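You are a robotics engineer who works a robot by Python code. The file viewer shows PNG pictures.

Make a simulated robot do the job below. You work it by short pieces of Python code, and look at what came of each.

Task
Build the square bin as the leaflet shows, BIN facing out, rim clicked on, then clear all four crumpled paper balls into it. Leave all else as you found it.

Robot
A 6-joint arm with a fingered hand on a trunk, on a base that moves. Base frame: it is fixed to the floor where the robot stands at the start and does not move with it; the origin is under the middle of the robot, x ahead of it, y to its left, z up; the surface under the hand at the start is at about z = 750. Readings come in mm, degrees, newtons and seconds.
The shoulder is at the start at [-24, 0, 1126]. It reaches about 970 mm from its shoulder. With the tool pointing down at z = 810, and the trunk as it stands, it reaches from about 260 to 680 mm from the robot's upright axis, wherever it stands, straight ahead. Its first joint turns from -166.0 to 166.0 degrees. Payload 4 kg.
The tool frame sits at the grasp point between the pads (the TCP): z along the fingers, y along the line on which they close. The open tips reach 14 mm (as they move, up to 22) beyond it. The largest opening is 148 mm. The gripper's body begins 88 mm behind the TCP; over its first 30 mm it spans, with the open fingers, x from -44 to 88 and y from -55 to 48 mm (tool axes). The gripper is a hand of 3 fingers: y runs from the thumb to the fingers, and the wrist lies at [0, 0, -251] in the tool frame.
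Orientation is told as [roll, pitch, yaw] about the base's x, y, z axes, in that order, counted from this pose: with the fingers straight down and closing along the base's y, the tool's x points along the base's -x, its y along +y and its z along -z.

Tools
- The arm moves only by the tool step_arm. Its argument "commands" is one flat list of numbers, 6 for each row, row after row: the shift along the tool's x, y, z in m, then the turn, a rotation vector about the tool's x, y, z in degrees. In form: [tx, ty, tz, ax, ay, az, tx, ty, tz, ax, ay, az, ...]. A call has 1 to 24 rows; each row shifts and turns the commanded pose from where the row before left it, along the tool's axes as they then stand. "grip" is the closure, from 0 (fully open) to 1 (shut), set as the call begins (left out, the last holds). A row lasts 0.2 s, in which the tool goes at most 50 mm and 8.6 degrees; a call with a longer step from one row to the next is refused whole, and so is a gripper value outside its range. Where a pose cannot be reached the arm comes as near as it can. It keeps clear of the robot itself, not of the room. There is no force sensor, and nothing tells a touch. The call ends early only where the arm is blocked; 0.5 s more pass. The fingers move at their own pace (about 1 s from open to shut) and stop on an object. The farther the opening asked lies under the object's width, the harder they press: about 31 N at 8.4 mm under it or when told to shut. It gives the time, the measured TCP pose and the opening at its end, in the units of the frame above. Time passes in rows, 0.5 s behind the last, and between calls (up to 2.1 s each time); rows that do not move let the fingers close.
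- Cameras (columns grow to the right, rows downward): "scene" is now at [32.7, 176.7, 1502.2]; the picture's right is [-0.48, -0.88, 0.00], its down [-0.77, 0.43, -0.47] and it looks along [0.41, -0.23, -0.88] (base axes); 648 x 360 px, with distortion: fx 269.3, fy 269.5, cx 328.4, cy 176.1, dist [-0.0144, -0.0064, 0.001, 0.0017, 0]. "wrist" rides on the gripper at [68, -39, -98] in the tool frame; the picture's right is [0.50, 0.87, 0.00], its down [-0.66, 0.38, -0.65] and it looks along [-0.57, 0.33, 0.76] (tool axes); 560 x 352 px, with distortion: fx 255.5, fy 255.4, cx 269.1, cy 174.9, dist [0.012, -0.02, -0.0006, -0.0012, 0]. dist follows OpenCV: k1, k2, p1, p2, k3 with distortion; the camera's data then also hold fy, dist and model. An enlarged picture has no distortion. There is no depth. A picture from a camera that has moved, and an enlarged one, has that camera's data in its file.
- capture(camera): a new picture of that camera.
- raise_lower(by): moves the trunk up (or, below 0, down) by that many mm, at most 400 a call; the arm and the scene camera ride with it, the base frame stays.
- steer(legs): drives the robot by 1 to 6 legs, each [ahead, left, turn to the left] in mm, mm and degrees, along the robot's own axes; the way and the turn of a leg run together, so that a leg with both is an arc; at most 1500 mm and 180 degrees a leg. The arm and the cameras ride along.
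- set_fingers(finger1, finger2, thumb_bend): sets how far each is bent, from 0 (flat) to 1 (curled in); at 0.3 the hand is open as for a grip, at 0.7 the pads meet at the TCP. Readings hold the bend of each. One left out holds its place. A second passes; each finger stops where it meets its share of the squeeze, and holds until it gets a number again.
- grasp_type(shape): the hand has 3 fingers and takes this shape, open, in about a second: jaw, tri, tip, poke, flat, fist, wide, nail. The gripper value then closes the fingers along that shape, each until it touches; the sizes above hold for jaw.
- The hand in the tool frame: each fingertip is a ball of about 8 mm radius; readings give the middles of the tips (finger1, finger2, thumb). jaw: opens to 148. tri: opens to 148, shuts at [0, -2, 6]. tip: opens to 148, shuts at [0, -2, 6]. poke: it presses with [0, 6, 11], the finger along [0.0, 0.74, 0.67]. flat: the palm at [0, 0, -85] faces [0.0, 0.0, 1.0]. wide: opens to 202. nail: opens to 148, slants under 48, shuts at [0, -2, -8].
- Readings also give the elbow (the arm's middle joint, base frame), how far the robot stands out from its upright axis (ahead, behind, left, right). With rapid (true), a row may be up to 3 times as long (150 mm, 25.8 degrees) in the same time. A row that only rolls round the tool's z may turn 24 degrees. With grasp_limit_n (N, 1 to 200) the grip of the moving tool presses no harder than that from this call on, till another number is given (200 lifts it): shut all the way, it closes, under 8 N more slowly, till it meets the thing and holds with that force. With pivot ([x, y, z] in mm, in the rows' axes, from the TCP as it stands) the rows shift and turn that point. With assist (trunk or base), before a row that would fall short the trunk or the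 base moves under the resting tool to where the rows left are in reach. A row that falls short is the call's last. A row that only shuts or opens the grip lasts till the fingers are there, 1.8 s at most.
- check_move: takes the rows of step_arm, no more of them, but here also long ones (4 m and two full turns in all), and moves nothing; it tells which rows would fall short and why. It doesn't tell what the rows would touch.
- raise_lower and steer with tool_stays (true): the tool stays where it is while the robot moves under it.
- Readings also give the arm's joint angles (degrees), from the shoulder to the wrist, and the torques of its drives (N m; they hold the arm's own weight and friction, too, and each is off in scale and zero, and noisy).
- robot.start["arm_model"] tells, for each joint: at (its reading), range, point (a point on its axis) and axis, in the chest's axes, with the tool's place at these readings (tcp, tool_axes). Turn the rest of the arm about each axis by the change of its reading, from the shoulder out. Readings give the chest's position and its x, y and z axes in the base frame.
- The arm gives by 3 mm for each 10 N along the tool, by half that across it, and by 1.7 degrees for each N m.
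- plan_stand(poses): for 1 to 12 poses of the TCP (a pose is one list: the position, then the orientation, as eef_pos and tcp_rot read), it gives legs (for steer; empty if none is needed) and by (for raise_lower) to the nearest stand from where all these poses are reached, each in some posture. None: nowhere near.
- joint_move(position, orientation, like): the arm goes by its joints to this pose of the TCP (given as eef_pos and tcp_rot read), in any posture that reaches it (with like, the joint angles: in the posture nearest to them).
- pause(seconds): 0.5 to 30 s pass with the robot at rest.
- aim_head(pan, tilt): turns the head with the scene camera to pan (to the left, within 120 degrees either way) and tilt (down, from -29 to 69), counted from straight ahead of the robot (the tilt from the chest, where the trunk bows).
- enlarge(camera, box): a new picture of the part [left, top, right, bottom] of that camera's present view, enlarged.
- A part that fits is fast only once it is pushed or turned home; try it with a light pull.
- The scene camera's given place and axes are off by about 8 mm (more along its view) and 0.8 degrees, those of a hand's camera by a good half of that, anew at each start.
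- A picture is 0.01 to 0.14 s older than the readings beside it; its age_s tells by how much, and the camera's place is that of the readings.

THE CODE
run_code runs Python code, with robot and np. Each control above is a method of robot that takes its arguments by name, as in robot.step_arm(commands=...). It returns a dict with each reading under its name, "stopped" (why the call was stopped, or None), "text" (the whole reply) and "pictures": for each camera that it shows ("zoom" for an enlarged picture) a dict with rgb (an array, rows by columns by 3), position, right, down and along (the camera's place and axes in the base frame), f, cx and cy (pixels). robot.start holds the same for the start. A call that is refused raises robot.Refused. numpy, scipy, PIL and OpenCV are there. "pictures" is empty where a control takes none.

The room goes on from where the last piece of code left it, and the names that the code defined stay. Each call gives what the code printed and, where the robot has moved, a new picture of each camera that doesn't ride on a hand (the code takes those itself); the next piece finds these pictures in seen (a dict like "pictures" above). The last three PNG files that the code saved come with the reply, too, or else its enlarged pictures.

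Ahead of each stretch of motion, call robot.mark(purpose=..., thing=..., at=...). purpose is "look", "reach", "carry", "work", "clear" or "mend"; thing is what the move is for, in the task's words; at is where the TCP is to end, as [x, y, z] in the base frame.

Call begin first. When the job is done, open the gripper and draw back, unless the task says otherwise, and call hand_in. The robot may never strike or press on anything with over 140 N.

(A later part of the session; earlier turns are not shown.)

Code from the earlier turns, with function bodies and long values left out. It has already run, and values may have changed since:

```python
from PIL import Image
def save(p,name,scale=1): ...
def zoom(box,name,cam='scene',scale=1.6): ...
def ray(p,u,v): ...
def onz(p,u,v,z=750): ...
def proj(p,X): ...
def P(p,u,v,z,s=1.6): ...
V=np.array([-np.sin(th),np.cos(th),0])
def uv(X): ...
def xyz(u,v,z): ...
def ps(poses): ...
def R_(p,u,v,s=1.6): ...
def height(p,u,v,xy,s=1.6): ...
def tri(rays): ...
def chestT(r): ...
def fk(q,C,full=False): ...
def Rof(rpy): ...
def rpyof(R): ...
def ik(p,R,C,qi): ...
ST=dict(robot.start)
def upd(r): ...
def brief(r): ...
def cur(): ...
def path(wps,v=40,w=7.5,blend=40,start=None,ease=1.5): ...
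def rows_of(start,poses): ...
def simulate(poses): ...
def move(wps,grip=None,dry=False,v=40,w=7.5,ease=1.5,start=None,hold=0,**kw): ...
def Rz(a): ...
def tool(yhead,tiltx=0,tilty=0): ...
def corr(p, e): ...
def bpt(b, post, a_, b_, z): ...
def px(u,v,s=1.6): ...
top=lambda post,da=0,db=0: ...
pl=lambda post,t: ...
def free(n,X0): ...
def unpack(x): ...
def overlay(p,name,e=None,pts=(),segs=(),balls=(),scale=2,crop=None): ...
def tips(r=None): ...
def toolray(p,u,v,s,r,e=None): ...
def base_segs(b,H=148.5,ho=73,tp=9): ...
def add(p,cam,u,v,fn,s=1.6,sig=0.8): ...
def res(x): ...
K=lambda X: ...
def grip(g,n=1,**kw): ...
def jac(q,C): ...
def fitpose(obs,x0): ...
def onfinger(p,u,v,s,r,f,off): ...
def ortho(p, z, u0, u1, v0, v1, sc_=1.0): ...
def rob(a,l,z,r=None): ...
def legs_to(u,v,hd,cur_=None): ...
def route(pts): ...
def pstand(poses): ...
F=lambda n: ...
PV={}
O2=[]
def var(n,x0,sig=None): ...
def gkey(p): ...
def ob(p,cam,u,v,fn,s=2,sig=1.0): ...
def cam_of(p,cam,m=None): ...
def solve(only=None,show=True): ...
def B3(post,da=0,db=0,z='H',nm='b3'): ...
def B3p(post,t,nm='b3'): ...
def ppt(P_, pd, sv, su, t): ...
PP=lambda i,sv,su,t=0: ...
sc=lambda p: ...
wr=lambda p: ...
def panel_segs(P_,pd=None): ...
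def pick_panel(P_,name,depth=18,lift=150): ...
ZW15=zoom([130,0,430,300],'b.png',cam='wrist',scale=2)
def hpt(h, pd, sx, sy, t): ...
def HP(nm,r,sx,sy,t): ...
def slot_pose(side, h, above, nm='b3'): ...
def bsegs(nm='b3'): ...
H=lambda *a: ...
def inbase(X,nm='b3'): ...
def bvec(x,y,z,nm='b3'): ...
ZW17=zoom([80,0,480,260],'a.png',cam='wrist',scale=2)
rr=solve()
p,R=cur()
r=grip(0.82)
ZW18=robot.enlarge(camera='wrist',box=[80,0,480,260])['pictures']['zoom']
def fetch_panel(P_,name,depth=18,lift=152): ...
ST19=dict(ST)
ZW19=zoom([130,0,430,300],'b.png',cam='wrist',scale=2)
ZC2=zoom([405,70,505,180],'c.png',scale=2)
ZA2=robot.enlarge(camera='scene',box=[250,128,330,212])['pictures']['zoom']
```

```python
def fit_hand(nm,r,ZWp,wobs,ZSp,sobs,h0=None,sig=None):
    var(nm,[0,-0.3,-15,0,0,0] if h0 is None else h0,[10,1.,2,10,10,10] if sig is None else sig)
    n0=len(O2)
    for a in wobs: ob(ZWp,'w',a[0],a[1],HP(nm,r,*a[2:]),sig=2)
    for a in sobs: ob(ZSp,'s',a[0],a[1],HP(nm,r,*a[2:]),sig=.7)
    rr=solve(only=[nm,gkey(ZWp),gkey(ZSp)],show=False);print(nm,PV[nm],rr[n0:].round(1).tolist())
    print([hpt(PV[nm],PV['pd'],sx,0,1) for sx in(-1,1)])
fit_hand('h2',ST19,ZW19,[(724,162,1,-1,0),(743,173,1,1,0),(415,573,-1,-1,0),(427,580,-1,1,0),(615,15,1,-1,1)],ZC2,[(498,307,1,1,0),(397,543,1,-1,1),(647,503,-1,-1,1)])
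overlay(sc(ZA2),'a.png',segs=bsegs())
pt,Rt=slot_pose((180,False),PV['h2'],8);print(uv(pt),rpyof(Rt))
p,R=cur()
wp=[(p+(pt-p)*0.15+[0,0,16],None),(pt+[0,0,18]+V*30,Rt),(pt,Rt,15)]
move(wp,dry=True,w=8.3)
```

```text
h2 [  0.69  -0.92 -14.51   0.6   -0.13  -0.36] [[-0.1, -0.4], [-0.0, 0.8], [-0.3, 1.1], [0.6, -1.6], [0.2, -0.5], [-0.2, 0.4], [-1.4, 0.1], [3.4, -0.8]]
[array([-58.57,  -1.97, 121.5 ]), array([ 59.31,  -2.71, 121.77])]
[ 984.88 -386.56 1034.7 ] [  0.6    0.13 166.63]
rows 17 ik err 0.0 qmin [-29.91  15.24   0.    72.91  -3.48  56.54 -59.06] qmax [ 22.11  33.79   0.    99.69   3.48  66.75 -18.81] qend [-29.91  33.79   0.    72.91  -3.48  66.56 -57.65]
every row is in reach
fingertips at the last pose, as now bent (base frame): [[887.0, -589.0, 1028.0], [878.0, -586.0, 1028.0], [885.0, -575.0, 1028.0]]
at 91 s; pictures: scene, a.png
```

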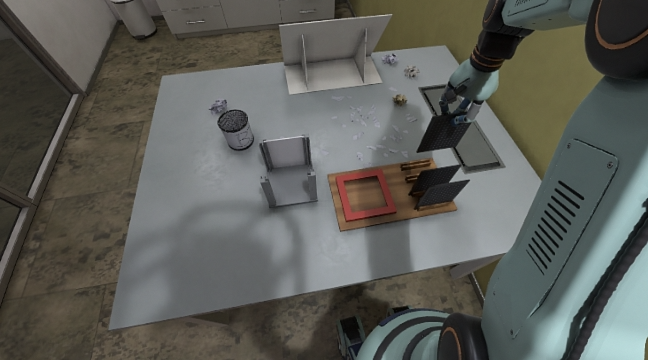

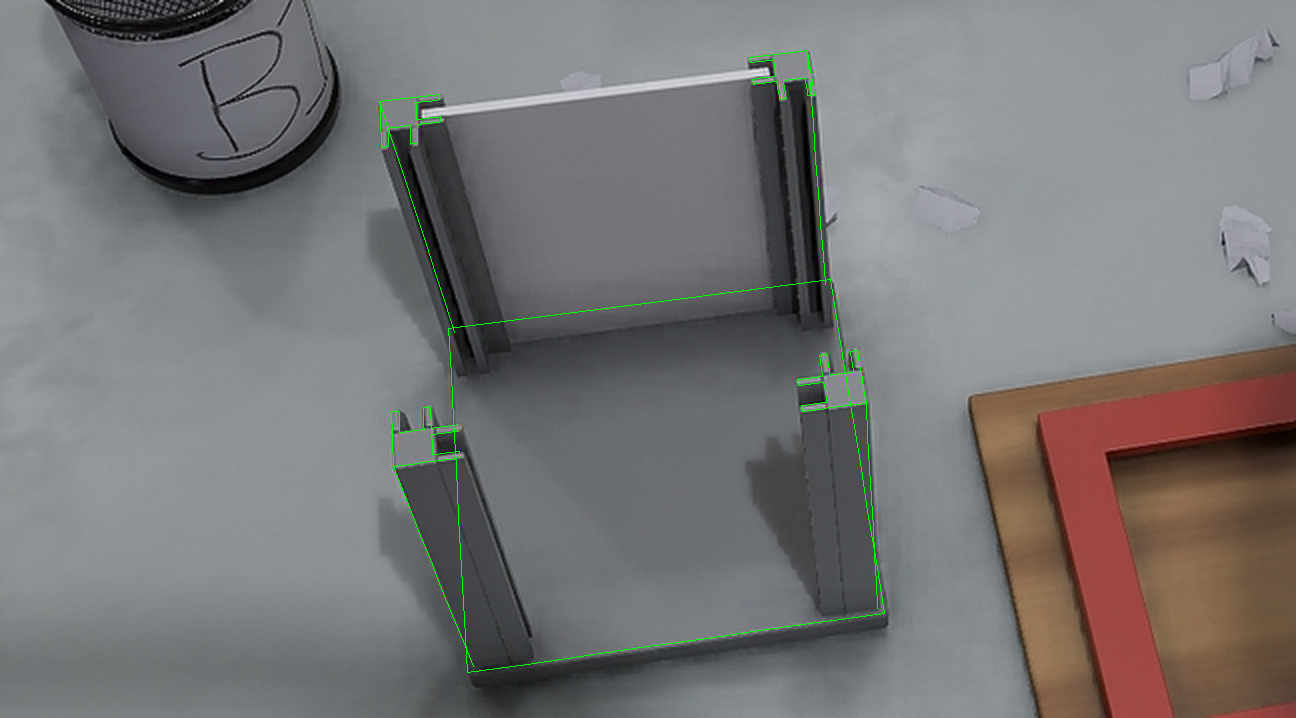

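```python
robot.mark(purpose='carry',thing='first dark panel',at=(pt-[0,0,147]).tolist())
r=move(wp,w=8.3);ST20=dict(ST);print(pt)
ZW20=zoom([170,0,400,170],'a.png',cam='wrist',scale=2)
ZW20a=zoom([275,0,345,44],'b.png',cam='wrist',scale=2)
ZD2=zoom([225,110,325,200],'c.png',scale=2)
```

```text
t 95.2 stopped: None | pos [883.6, -583.6, 1031.8] rot [0.5, 0.7, 166.6] w 2.1 | q [-29.8, 34.4, 0.0, 72.1, -3.2, 67.3, -57.8] | tau [-1.47, -21.36, 1.09, -4.56, -0.01, 0.04, 0.18] | robot [1439.1, -398.8, 168.0] trunk [-275.0, 42.0]
[ 882.98 -582.88 1034.7 ]
at 95 s; pictures: scene, a.png, b.png, c.png
```

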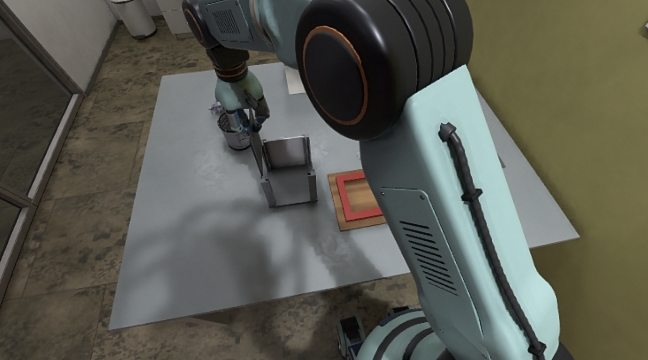

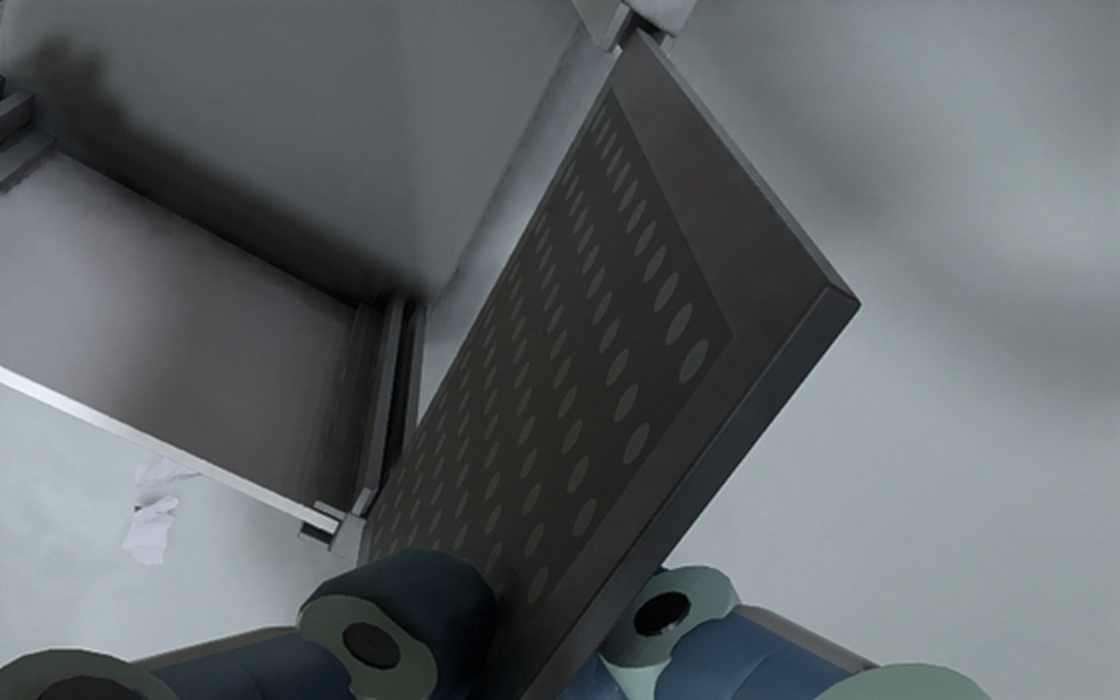

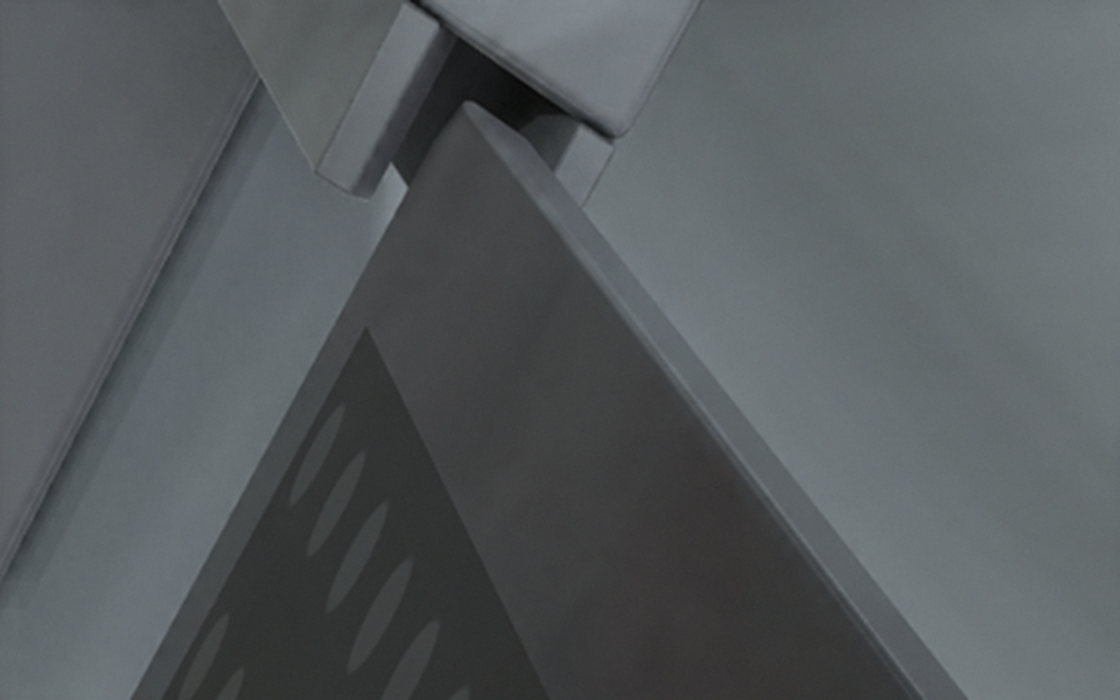

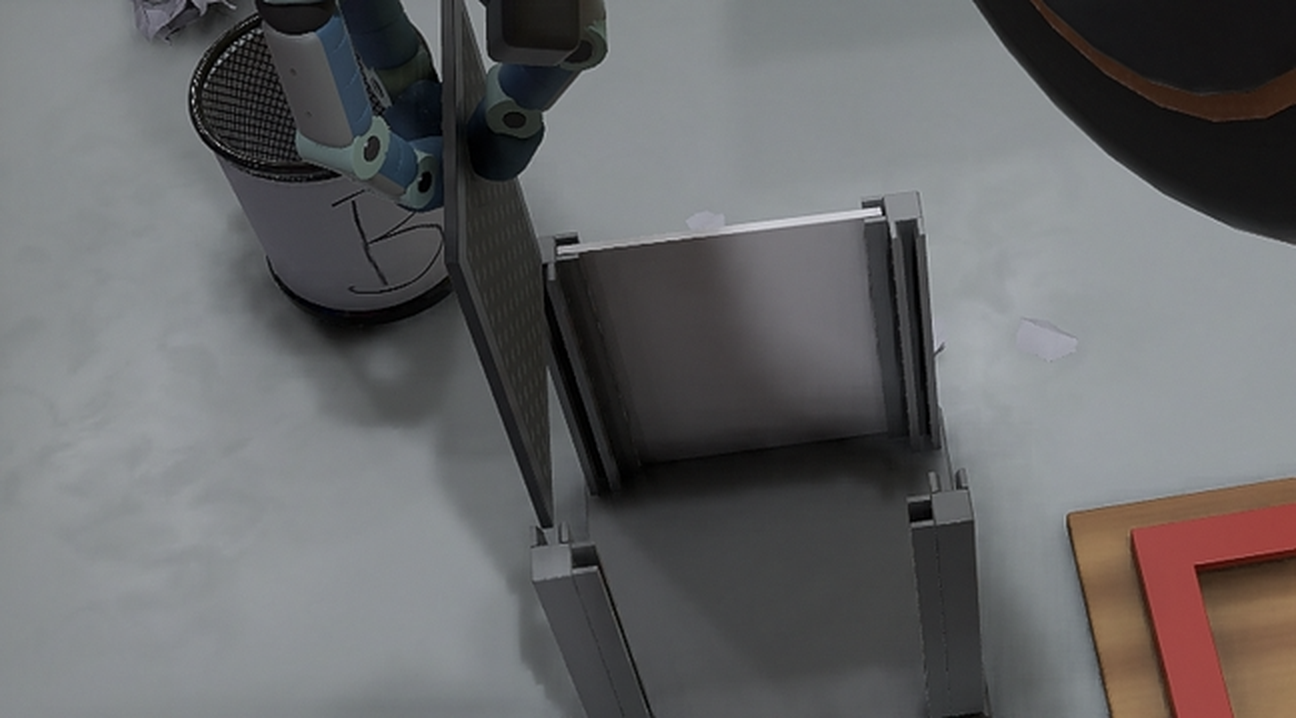

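```python
ZW20b=zoom([205,100,285,150],'a.png',cam='wrist',scale=2)
ZE2=zoom([245,135,285,190],'b.png',scale=2)
```

```text
at 95 s; pictures: a.png, b.png
```

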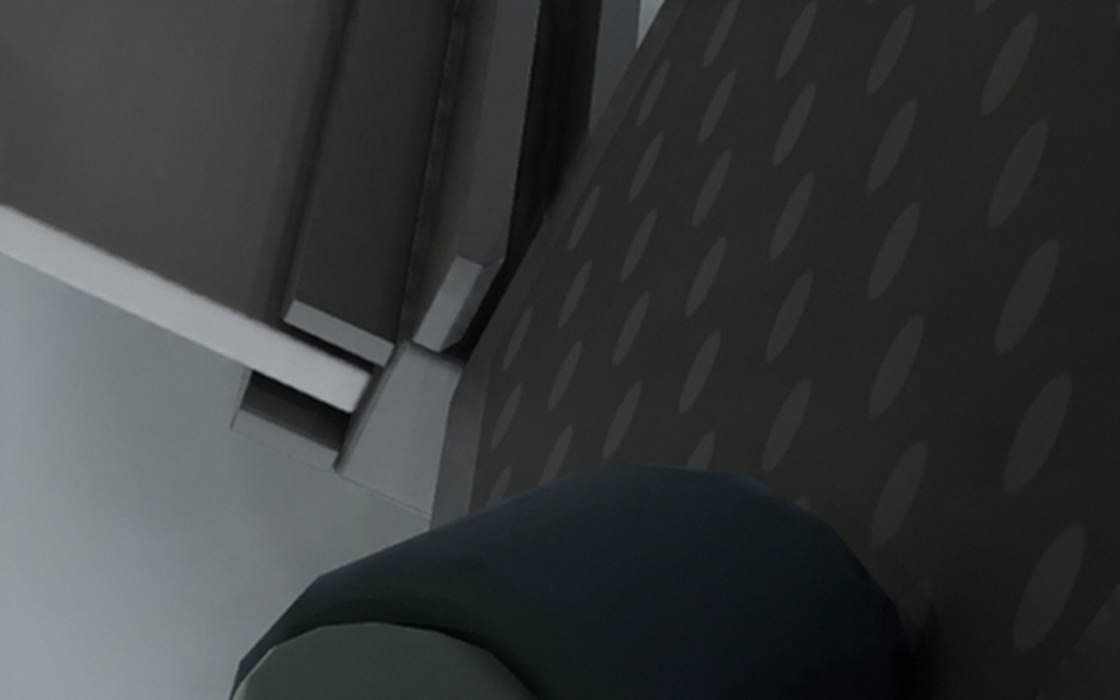

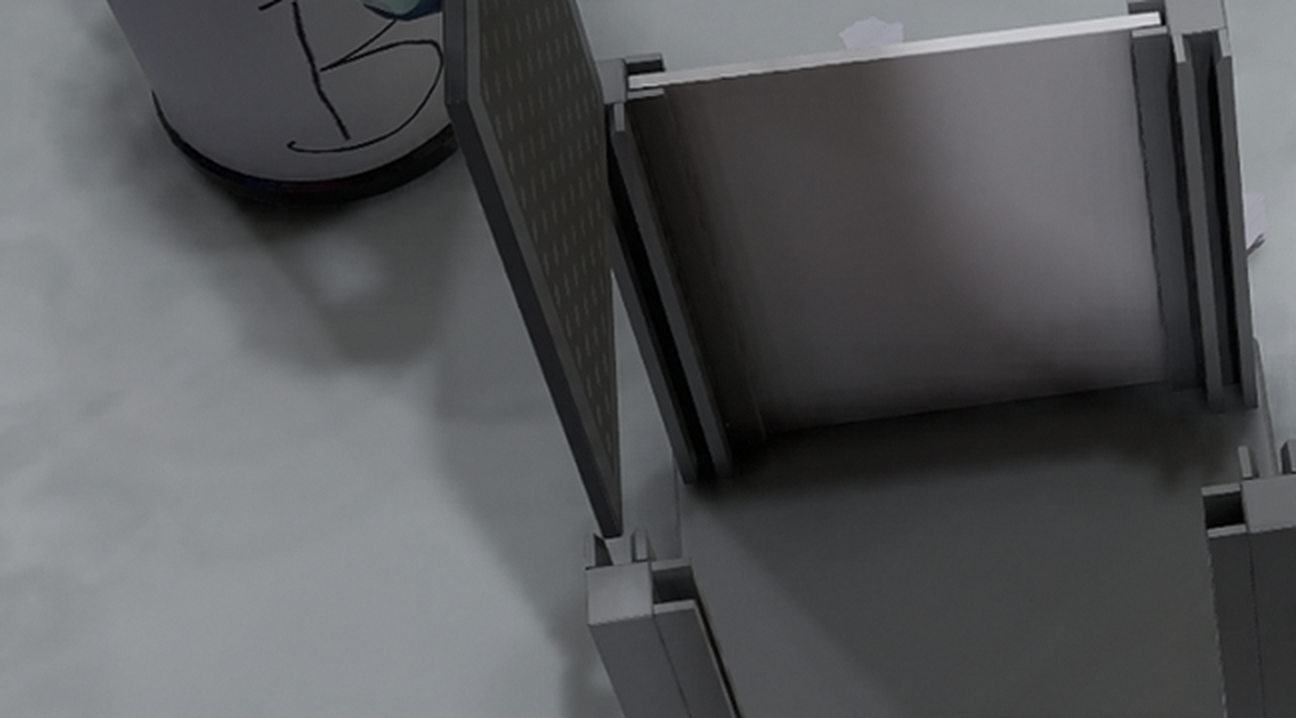

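```python
def fit_slot(nm,h0,r,obs,extra=()):
    var(nm,h0,[1.5,1.5,1.5,1,1,1]);n0=len(O2);gs=set()
    for p_,cam,u,v,f,sig in obs:
        ob(p_,cam,u,v,HP(nm,r,*f) if isinstance(f,tuple) else f,sig=sig);gs.add(gkey(p_))
    rr=solve(only=[nm,*gs,*extra],show=False);print(nm,PV[nm],[(g,PV[g]) for g in gs],rr[n0:].round(1).tolist())
    m=dict(PV);out={}
    for sx in (1,-1):
        out[sx]=(inbase(HP(nm,r,sx,0,1)(m)),inbase(HP(nm,r,sx,0,0)(m)));print('bottom',out[sx][0],'top',out[sx][1])
    print('groove',PV['bd'][0]-6.2,'groove bottom',PV['bd'][0]-12.4);return out
o=fit_slot('h2b',PV['h2'],ST20,[(ZW20a,'w',621,140,B3('FR',0,12.4),1),(ZW20a,'w',316,174,B3('FR',12.1,20.3),1),(ZW20b,'w',231,428,B3('FL',20.3,.3),1),(ZW20b,'w',335,468,B3('FL',12.4,0),1),(ZW20b,'w',458,256,B3('FL',12.1,20.3),1),
 (ZW20a,'w',463,95,(1,-1,1),1),(ZW20b,'w',454,391,(-1,-1,1),1.5),(ZW20,'w',829,284,(1,-1,0),2),(ZW20,'w',861,303,(1,1,0),2),
 (ZE2,'s',590,625,B3('FR'),.4),(ZE2,'s',623,540,(1,-1,1),.5),(ZE2,'s',446,104,(1,1,0),.5),(ZE2,'s',467,101,(1,-1,0),.5),(ZE2,'s',604,101,(-1,-1,1),.7)])
```

```text
h2b [ -1.17  -2.37 -16.05   0.39  -0.23  -0.53] [('g955.6_-559.7_1132.0', array([-0.41,  0.5 , -1.64,  0.09,  0.05,  0.01])), ('g1351.8_-585.9_1507.3', array([ 0.22,  0.28,  0.29,  0.15,  0.04, -0.  ]))] [[-0.9, 0.3], [0.7, -2.2], [1.7, -0.9], [-0.1, 1.2], [-1.4, 0.7], [0.8, -0.6], [-0.0, 0.7], [-0.7, -0.2], [0.0, 1.1], [-0.3, -0.9], [0.8, 0.2], [-0.4, 0.7], [0.1, 0.9], [0.0, -3.5]]
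bottom [-65.85 -58.79   7.09] top [-65.58 -57.69 143.24]
bottom [-66.15  59.08   6.14] top [-65.87  60.18 142.29]
groove 66.61974142774609 groove bottom 60.4197414277461
at 95 s; pictures: none, as the robot has not moved
```

```python
def insert(o,axis,sign,name):
    g=sign*(PV['bd'][0]-6.2)
    bot=(o[1][0]+o[-1][0])/2;tp_=(o[1][1]+o[-1][1])/2
    want=np.zeros(2);want[axis]=g
    d0=want-bot[:2];d1=want-tp_[:2];D=bot[2]+139.2+2.7
    p,R=cur()
    robot.mark(purpose='work',thing=name,at=(p-[0,0,D]).tolist())
    r=move([(p+bvec(*d0,-3),R,5),(p+bvec(*d0,-20),R,8),(p+bvec(*d1,-D+12),R,25),(p+bvec(*d1,-D),R,6)],ease=1.3);print(p,D,d0,d1,r['fingertips'])
insert(o,0,-1,'first dark panel')
zoom([80,0,480,260],'a.png',cam='wrist',scale=2);zoom([230,110,330,212],'b.png',scale=2);
```

```text
t 97.7 stopped: None | pos [882.2, -584.8, 887.1] rot [0.5, 0.2, 166.6] w 2.1 | q [-29.1, 44.6, 0.0, 78.8, -4.1, 50.0, -57.1] | tau [-1.55, -19.05, 0.84, -3.0, -0.25, 0.0, 0.21] | robot [1439.1, -398.8, 168.0] trunk [-275.0, 42.0]
[ 883.6 -583.6 1031.8] 148.5147296761824 [-0.62 -0.15] [-0.89 -1.25] [[4.4, 4.0, 5.0], [-4.0, 4.0, 4.3], [1.1, -8.9, 5.5]]
at 98 s; pictures: scene, a.png, b.png
```

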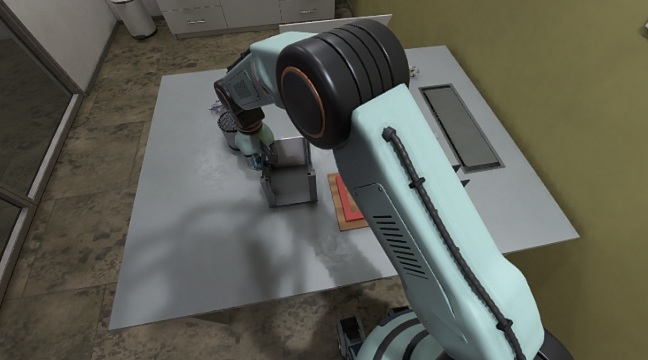

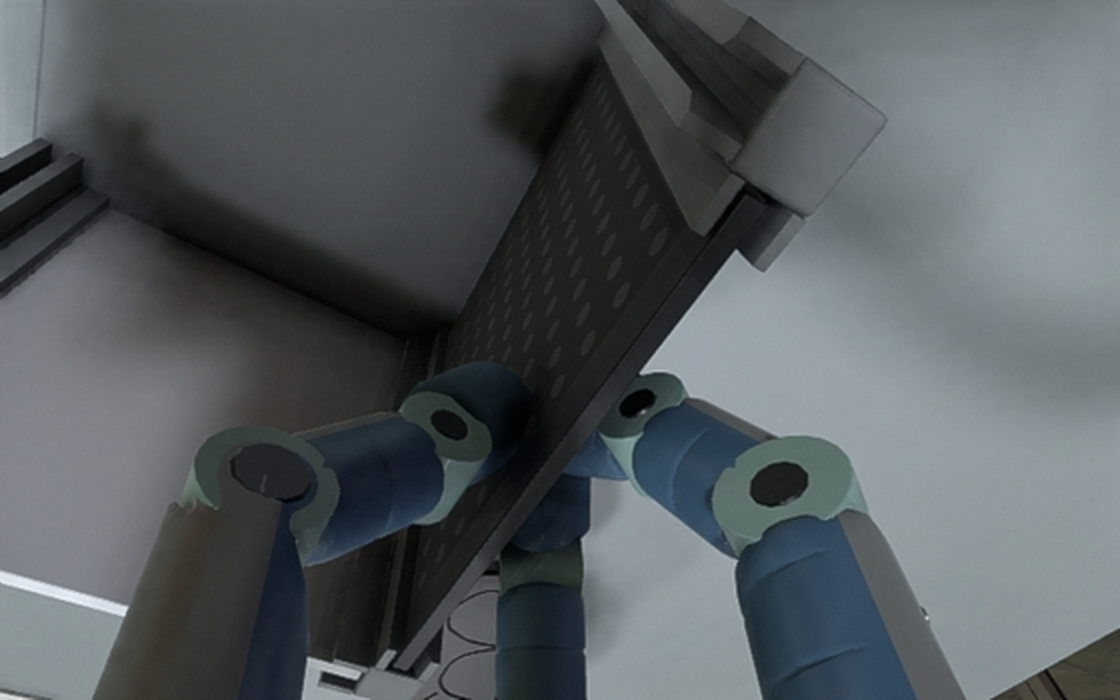

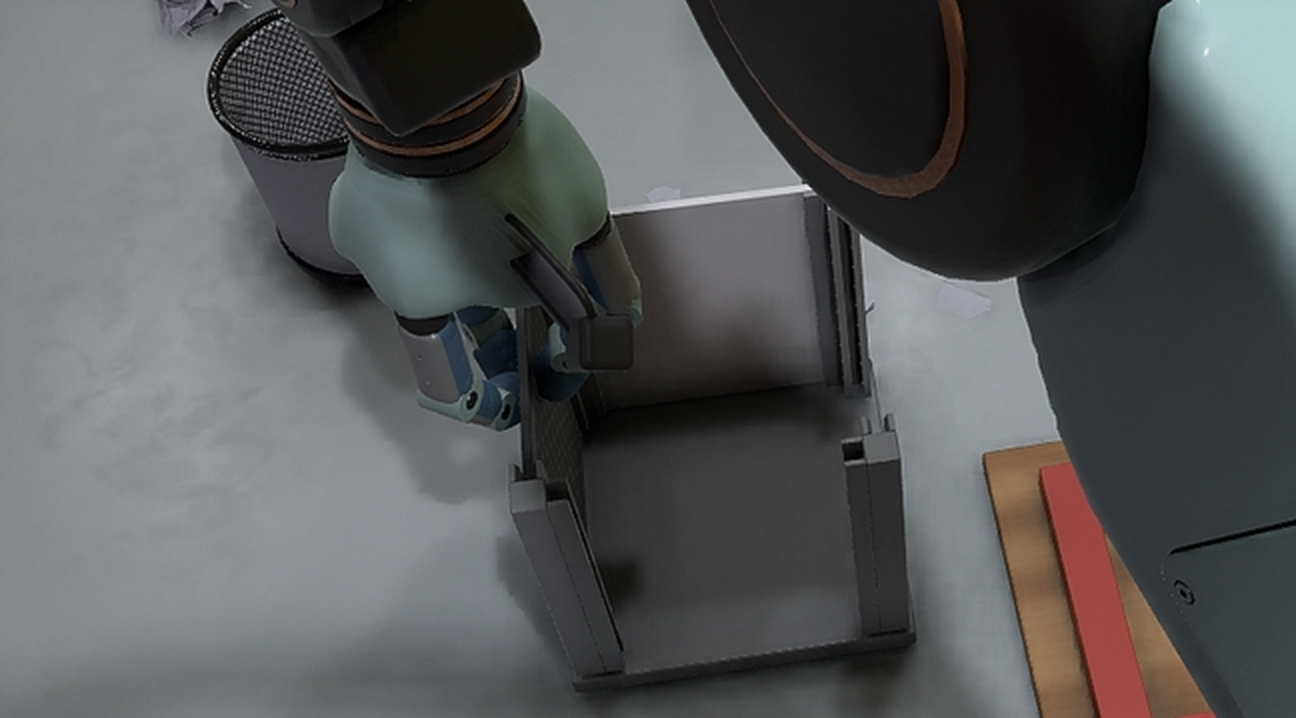

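```python
def release(name):
    p,R=cur();robot.mark(purpose='clear',thing=name,at=(p+[0,0,55]).tolist());return grip(0.82)
release('first dark panel')
def fetch_panel(P_,name,depth=18,lift=152):
    Rk=tool(180+P_[3]);yk=Rk[:,1];p,R=cur()
    g=np.r_[P_[:2],P_[2]-depth+5.7]+1.0*yk;a=g+3.5*yk
    robot.mark(purpose='reach',thing=name,at=g.tolist())
    d=np.r_[(a-p)[:2],0];d/=np.linalg.norm(d)
    move([(np.r_[p[:2],938],R,28),(np.r_[(a-25*d)[:2],955],Rk,45),(np.r_[a[:2],930],Rk,30),(a+[0,0,5],Rk,16),(g,Rk,8)],ease=1.3,w=8.3)
    grip(1.0)
    Wg=robot.capture(camera='wrist')['pictures']['wrist']
    robot.mark(purpose='carry',thing=name,at=(g+[0,0,lift]).tolist())
    p,R=cur()
    r=move([(p+[0,0,30],R,15),(p+[0,0,lift],R,40)],ease=1.5);print(g,r['fingertips'])
    return Wg
Wg=fetch_panel(PV['P3'],'second dark panel');ST21=dict(ST)
ZW21=zoom([130,0,430,300],'a.png',cam='wrist',scale=2)
ZC3=zoom([415,90,525,200],'b.png',scale=2)
ZA3=robot.enlarge(camera='scene',box=[250,128,330,212])['pictures']['zoom'];overlay(sc(ZA3),'c.png',segs=bsegs())
```

```text
t 98.9 stopped: None | pos [881.7, -584.9, 884.5] rot [0.4, 0.3, 166.6] w 28.8 | q [-29.1, 44.8, 0.0, 78.8, -4.1, 49.9, -57.1] | tau [-1.98, -22.49, 0.91, -3.94, -0.05, 0.04, 0.07] | robot [1439.1, -398.8, 168.0] trunk [-275.0, 42.0]
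[[18.9, 11.5, 4.7], [-18.1, 11.5, 6.1], [-0.6, -22.6, 6.3]] [0.63, 0.63, 0.62]
t 103.2 stopped: None | pos [1090.9, -130.2, 884.3] rot [0.0, 0.1, 78.4] w 27.2 | q [25.0, 28.6, 0.0, 112.7, 6.2, 31.9, -30.6] | tau [-0.37, -17.74, 1.29, -2.37, -0.1, -0.03, 0.2] | robot [1439.1, -398.8, 168.0] trunk [-275.0, 42.0]
t 104.5 stopped: None | pos [1091.0, -130.1, 884.4] rot [0.0, 0.1, 78.4] w 4.6 | q [25.0, 28.5, 0.0, 112.8, 6.2, 31.9, -30.6] | tau [-0.98, -17.15, 1.01, -3.1, -0.12, -0.03, 0.12] | robot [1439.1, -398.8, 168.0] trunk [-275.0, 42.0]
[[9.2, 5.1, 6.2], [-6.0, 3.7, 7.7], [0.5, -14.7, 6.5]] [0.69, 0.7, 0.68]
t 106.3 stopped: None | pos [1091.6, -130.0, 1037.1] rot [-0.2, 0.1, 78.0] w 4.2 | q [26.1, 13.1, 0.0, 107.0, 4.1, 53.4, -28.4] | tau [-0.36, -14.3, 0.71, -4.34, -0.13, 0.1, 0.17] | robot [1439.1, -398.8, 168.0] trunk [-275.0, 42.0]
[1089.61 -131.32  885.17] [[4.4, 3.9, 4.6], [-4.7, 5.3, 5.7], [-0.6, -10.3, 5.4]]
at 106 s; pictures: scene, a.png, b.png, c.png
```

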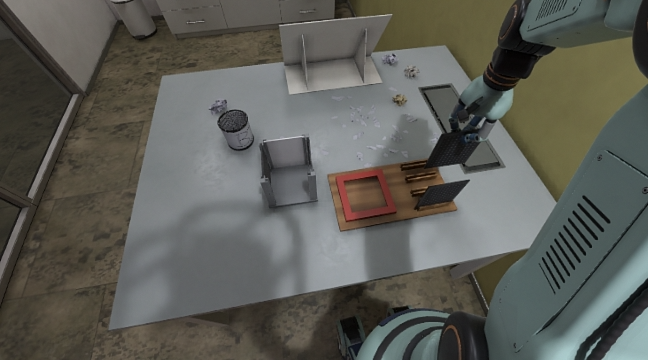

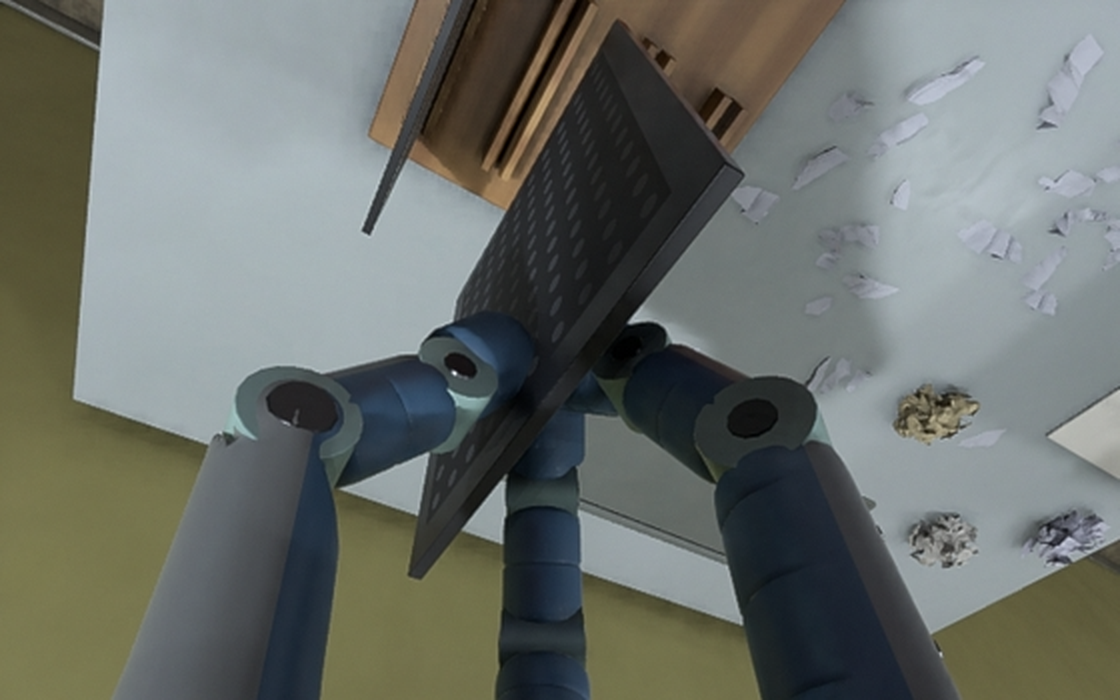

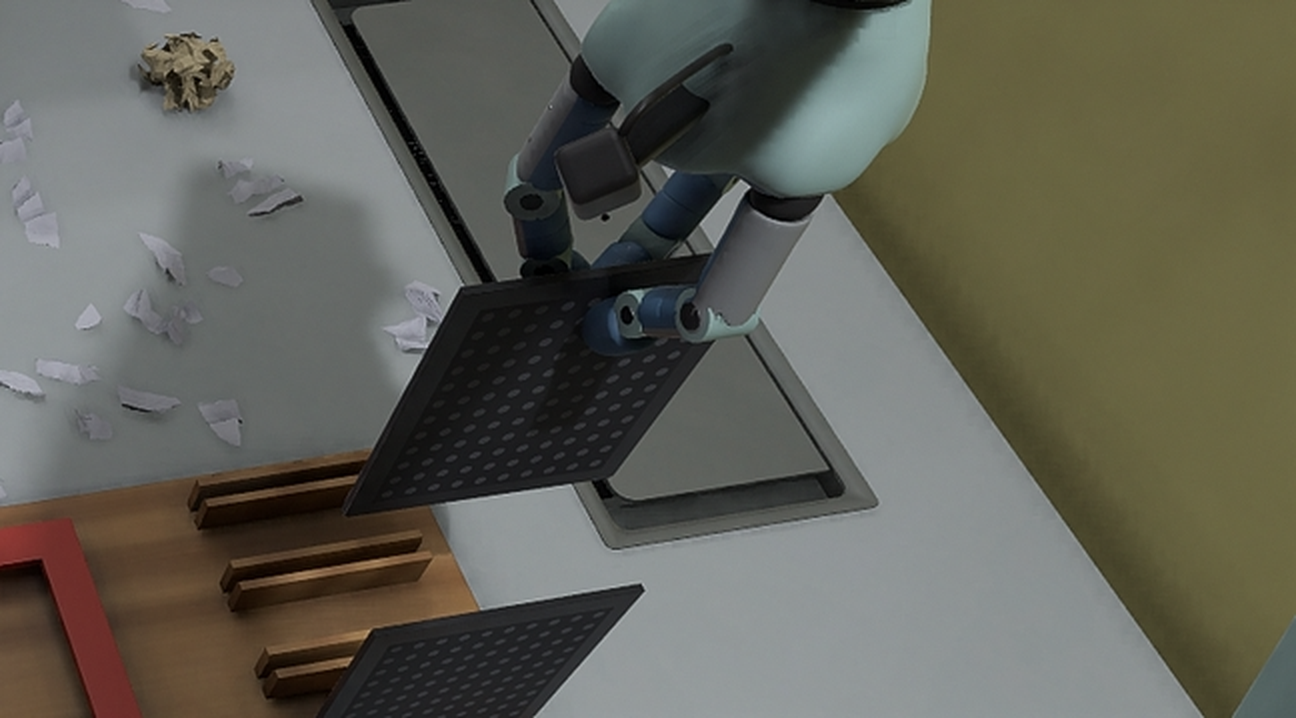

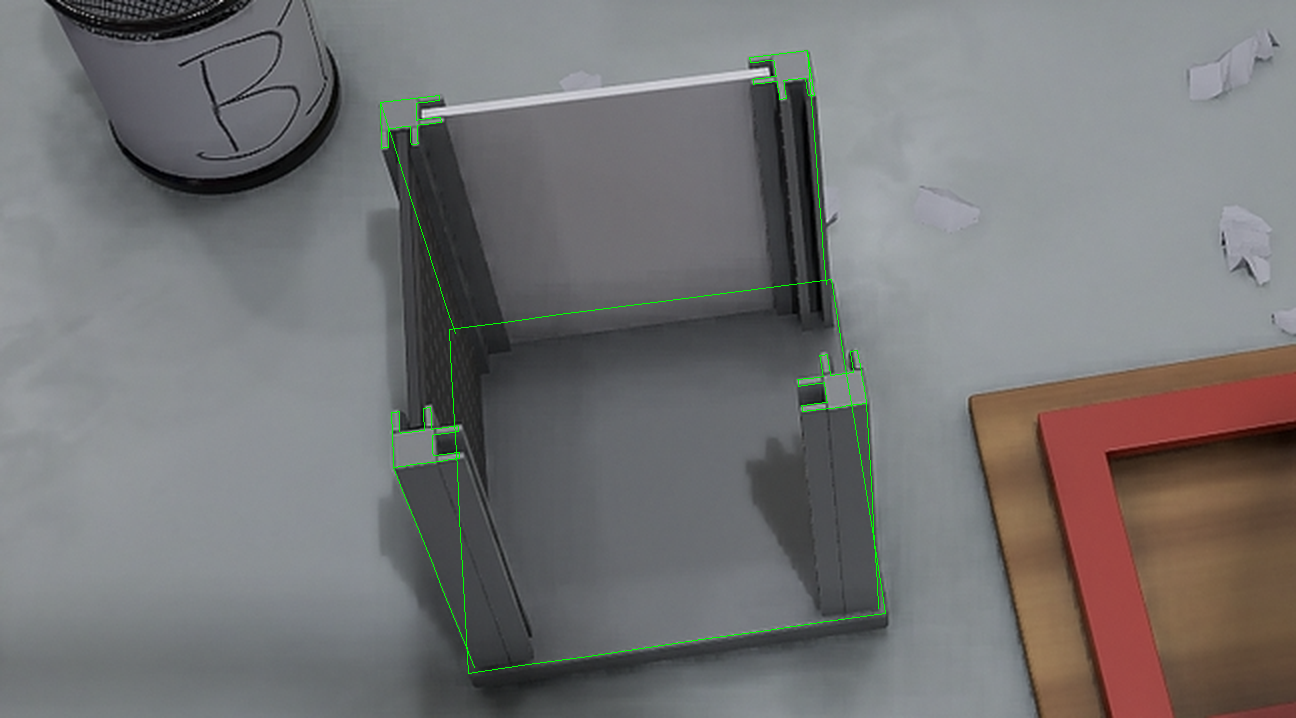

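```python
fit_hand('h3',ST21,ZW21,[(726,163,1,-1,0),(745,174,1,1,0),(408,574,-1,-1,0),(421,580,-1,1,0),(616,17,1,-1,1)],ZC3,[(461,287,1,1,0),(344,517,1,-1,1),(607,478,-1,-1,1)])
pt,Rt=slot_pose((0,True),PV['h3'],9);print(uv(pt),rpyof(Rt))
p,R=cur()
wp=[(p+(pt-p)*0.15+[0,0,16],None),(pt+[0,0,16]+V*25,Rt),(pt,Rt,15)]
robot.mark(purpose='carry',thing='second dark panel',at=(pt-[0,0,148]).tolist())
r=move(wp,w=8.3);ST22=dict(ST);print(pt)
ZW22=robot.enlarge(camera='wrist',box=[170,0,400,170])['pictures']['zoom']
ZW22a=robot.enlarge(camera='wrist',box=[275,0,345,44])['pictures']['zoom']
ZW22b=robot.enlarge(camera='wrist',box=[205,100,285,150])['pictures']['zoom']
save(ZW22,'a.png',2)
def pair(A,B,name):
    im=Image.fromarray(np.vstack([A['rgb'],B['rgb']]));im.resize((im.width*2,im.height*2),Image.LANCZOS).save(name)
pair(ZW22a,ZW22b,'b.png');print(ZW22a['rgb'].shape)
ZD3=zoom([265,110,345,190],'c.png',scale=2)
```

```text
h3 [  1.94  -1.39 -14.22   0.25  -0.17   0.44] [[-0.1, -0.4], [-0.2, 1.1], [0.1, 0.8], [0.2, -0.9], [0.8, -1.0], [-0.8, 0.6], [-0.2, -0.1], [3.6, -0.5]]
[array([-57.4 ,  -2.44, 121.76]), array([ 60.47,  -1.53, 122.11])]
[ 985.99 -253.72 1035.98] [  0.25   0.17 167.43]
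t 110.0 stopped: None | pos [912.0, -454.6, 1034.8] rot [0.1, 0.0, 167.5] w 4.2 | q [-17.7, 25.0, 0.0, 87.2, -2.5, 60.6, -70.9] | tau [-1.38, -19.17, 0.94, -4.66, -0.04, 0.12, 0.16] | robot [1439.1, -398.8, 168.0] trunk [-275.0, 42.0]
[ 911.7  -453.18 1035.98]
(350, 560, 3)
at 110 s; pictures: scene, a.png, b.png, c.png
```

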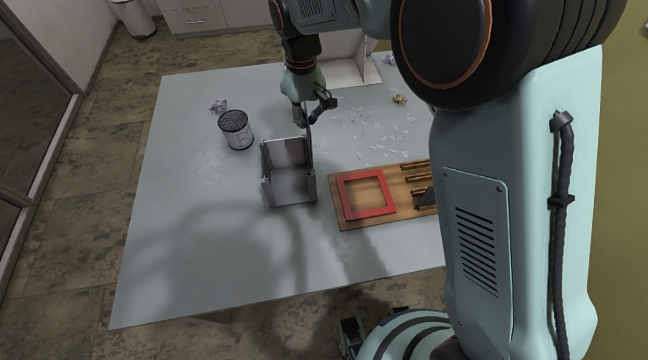

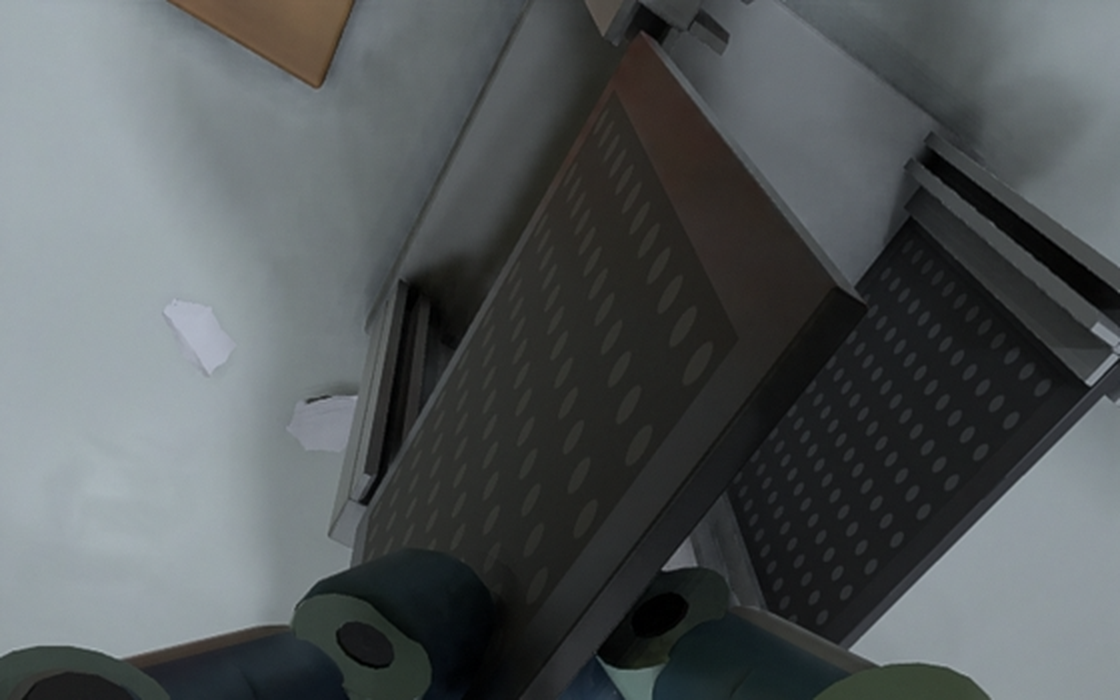

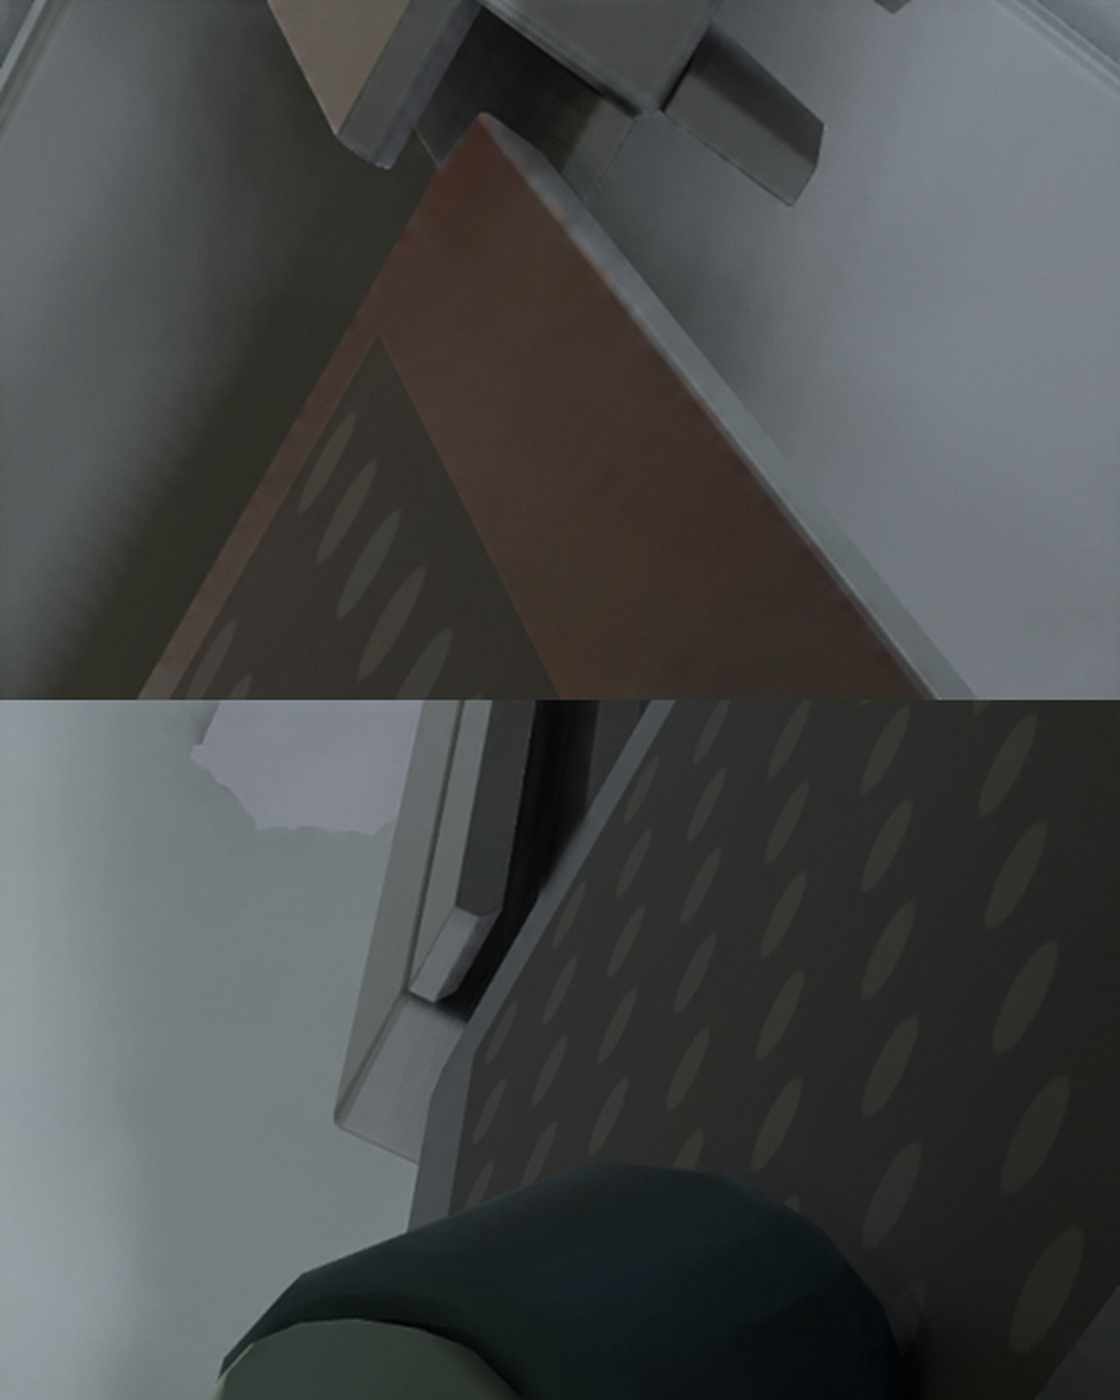

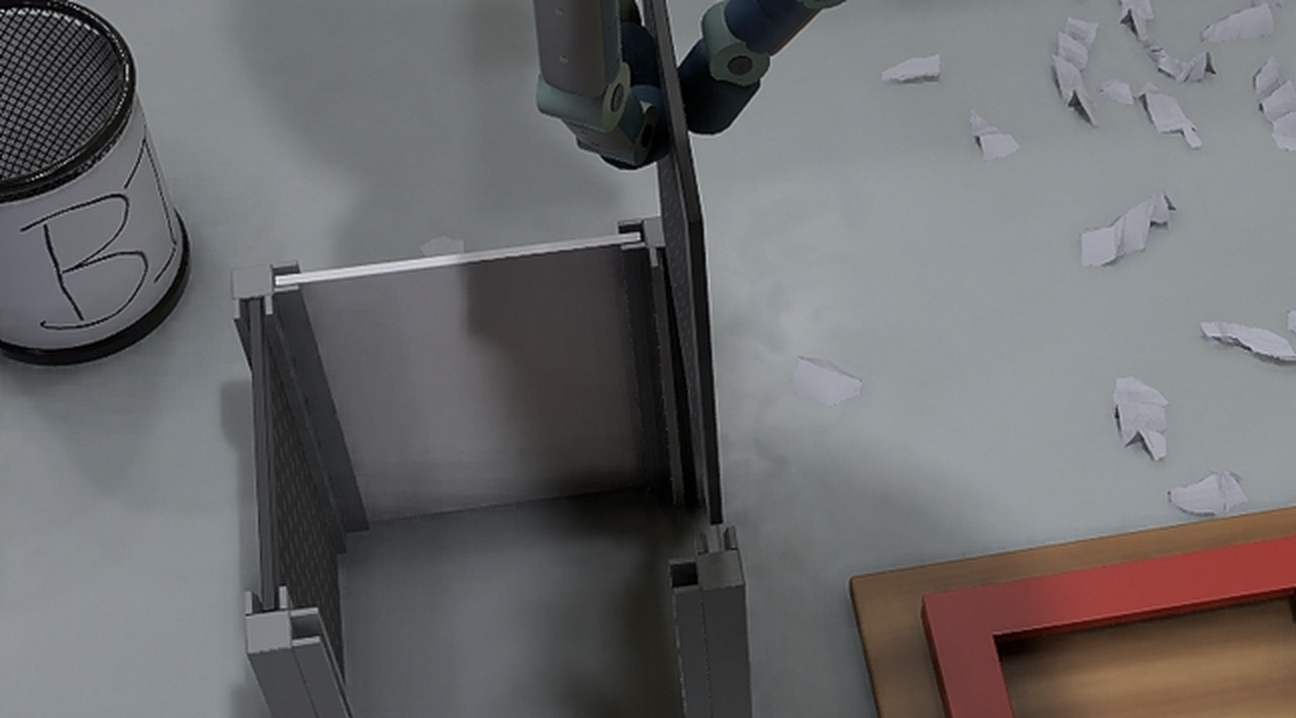

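```python
o=fit_slot('h3b',PV['h3'],ST22,[(ZW22a,'w',648,120,B3('BR',12.4,12.4),1),(ZW22a,'w',335,136,B3('BR',.3,20.3),1),(ZW22a,'w',792,205,B3('BR',20.3,12.1),1),(ZW22b,'w',332,421,B3('BL'),1),(ZW22b,'w',404,290,B3('BL',0,12.4),1),(ZW22b,'w',457,207,B3('BL',.3,20.3),1),
 (ZW22a,'w',480,106,(1,-1,1),1),(ZW22b,'w',432,392,(-1,-1,1),1.5),(ZW22,'w',838,286,(1,-1,0),2),(ZW22,'w',868,307,(1,1,0),2),
 (ZD3,'s',743,584,B3('BR'),.4),(ZD3,'s',248,652,B3('FR'),.4),(ZD3,'s',231,269,B3('FL'),.4),(ZD3,'s',722,524,(1,-1,1),.5),(ZD3,'s',710,525,(1,1,1),.5),(ZD3,'s',702,221,(1,-1,0),.5),(ZD3,'s',688,222,(1,1,0),.5)])
```

```text
h3b [  0.47  -3.57 -16.81   0.13  -0.38   0.51] [('g985.8_-430.7_1134.5', array([-0.83,  0.14, -1.75,  0.  , -0.  , -0.04])), ('g1351.7_-585.7_1507.3', array([ 0.24, -0.07, -0.01,  0.05,  0.08,  0.09]))] [[-0.3, -1.0], [3.7, -0.7], [-3.2, 0.2], [0.3, -0.1], [-0.0, 0.8], [-0.6, 0.8], [0.6, 0.1], [0.0, 0.2], [-0.9, -0.3], [0.5, 0.5], [-0.0, -0.0], [-1.3, -0.2], [0.8, -0.3], [0.7, -0.4], [0.6, 0.2], [-0.1, 0.1], [-0.4, 0.7]]
bottom [ 67.52 -57.21  10.02] top [ 67.44 -58.1  146.17]
bottom [67.51 60.66 10.79] top [ 67.43  59.77 146.95]
groove 66.61974142774609 groove bottom 60.4197414277461
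at 110 s; pictures: none, as the robot has not moved
```

```python
def insert(o,axis,sign,name,extra=2.0):
    g=sign*(PV['bd'][0]-6.2)
    bot=(o[1][0]+o[-1][0])/2;tp_=(o[1][1]+o[-1][1])/2
    want=np.zeros(2);want[axis]=g
    d0=want-bot[:2];d1=want-tp_[:2];D=bot[2]+139.2+extra
    p,R=cur()
    robot.mark(purpose='work',thing=name,at=(p-[0,0,D]).tolist())
    r=move([(p+bvec(*d0,-2),R,3),(p+bvec(*d0,-22),R,8),(p+bvec(*d1,-D+12),R,25),(p+bvec(*d1,-D),R,6)],ease=1.3);print(p,D,d0,d1,r['fingertips'])
insert(o,0,1,'second dark panel')
zoom([80,0,480,260],'a.png',cam='wrist',scale=2);zoom([245,110,345,212],'b.png',scale=2);
```

```text
t 112.5 stopped: None | pos [914.0, -455.8, 887.4] rot [0.2, -0.2, 167.6] w 4.2 | q [-17.3, 37.1, 0.0, 93.4, -3.2, 42.1, -70.2] | tau [-1.97, -14.47, 1.05, -1.27, -0.04, 0.42, 0.14] | robot [1439.1, -398.8, 168.0] trunk [-275.0, 42.0]
[ 912.  -454.6 1034.8] 151.60492799200296 [-0.9  -1.73] [-0.82 -0.83] [[4.4, 3.9, 4.6], [-4.7, 5.3, 5.7], [-0.6, -10.3, 5.4]]
at 113 s; pictures: scene, a.png, b.png
```

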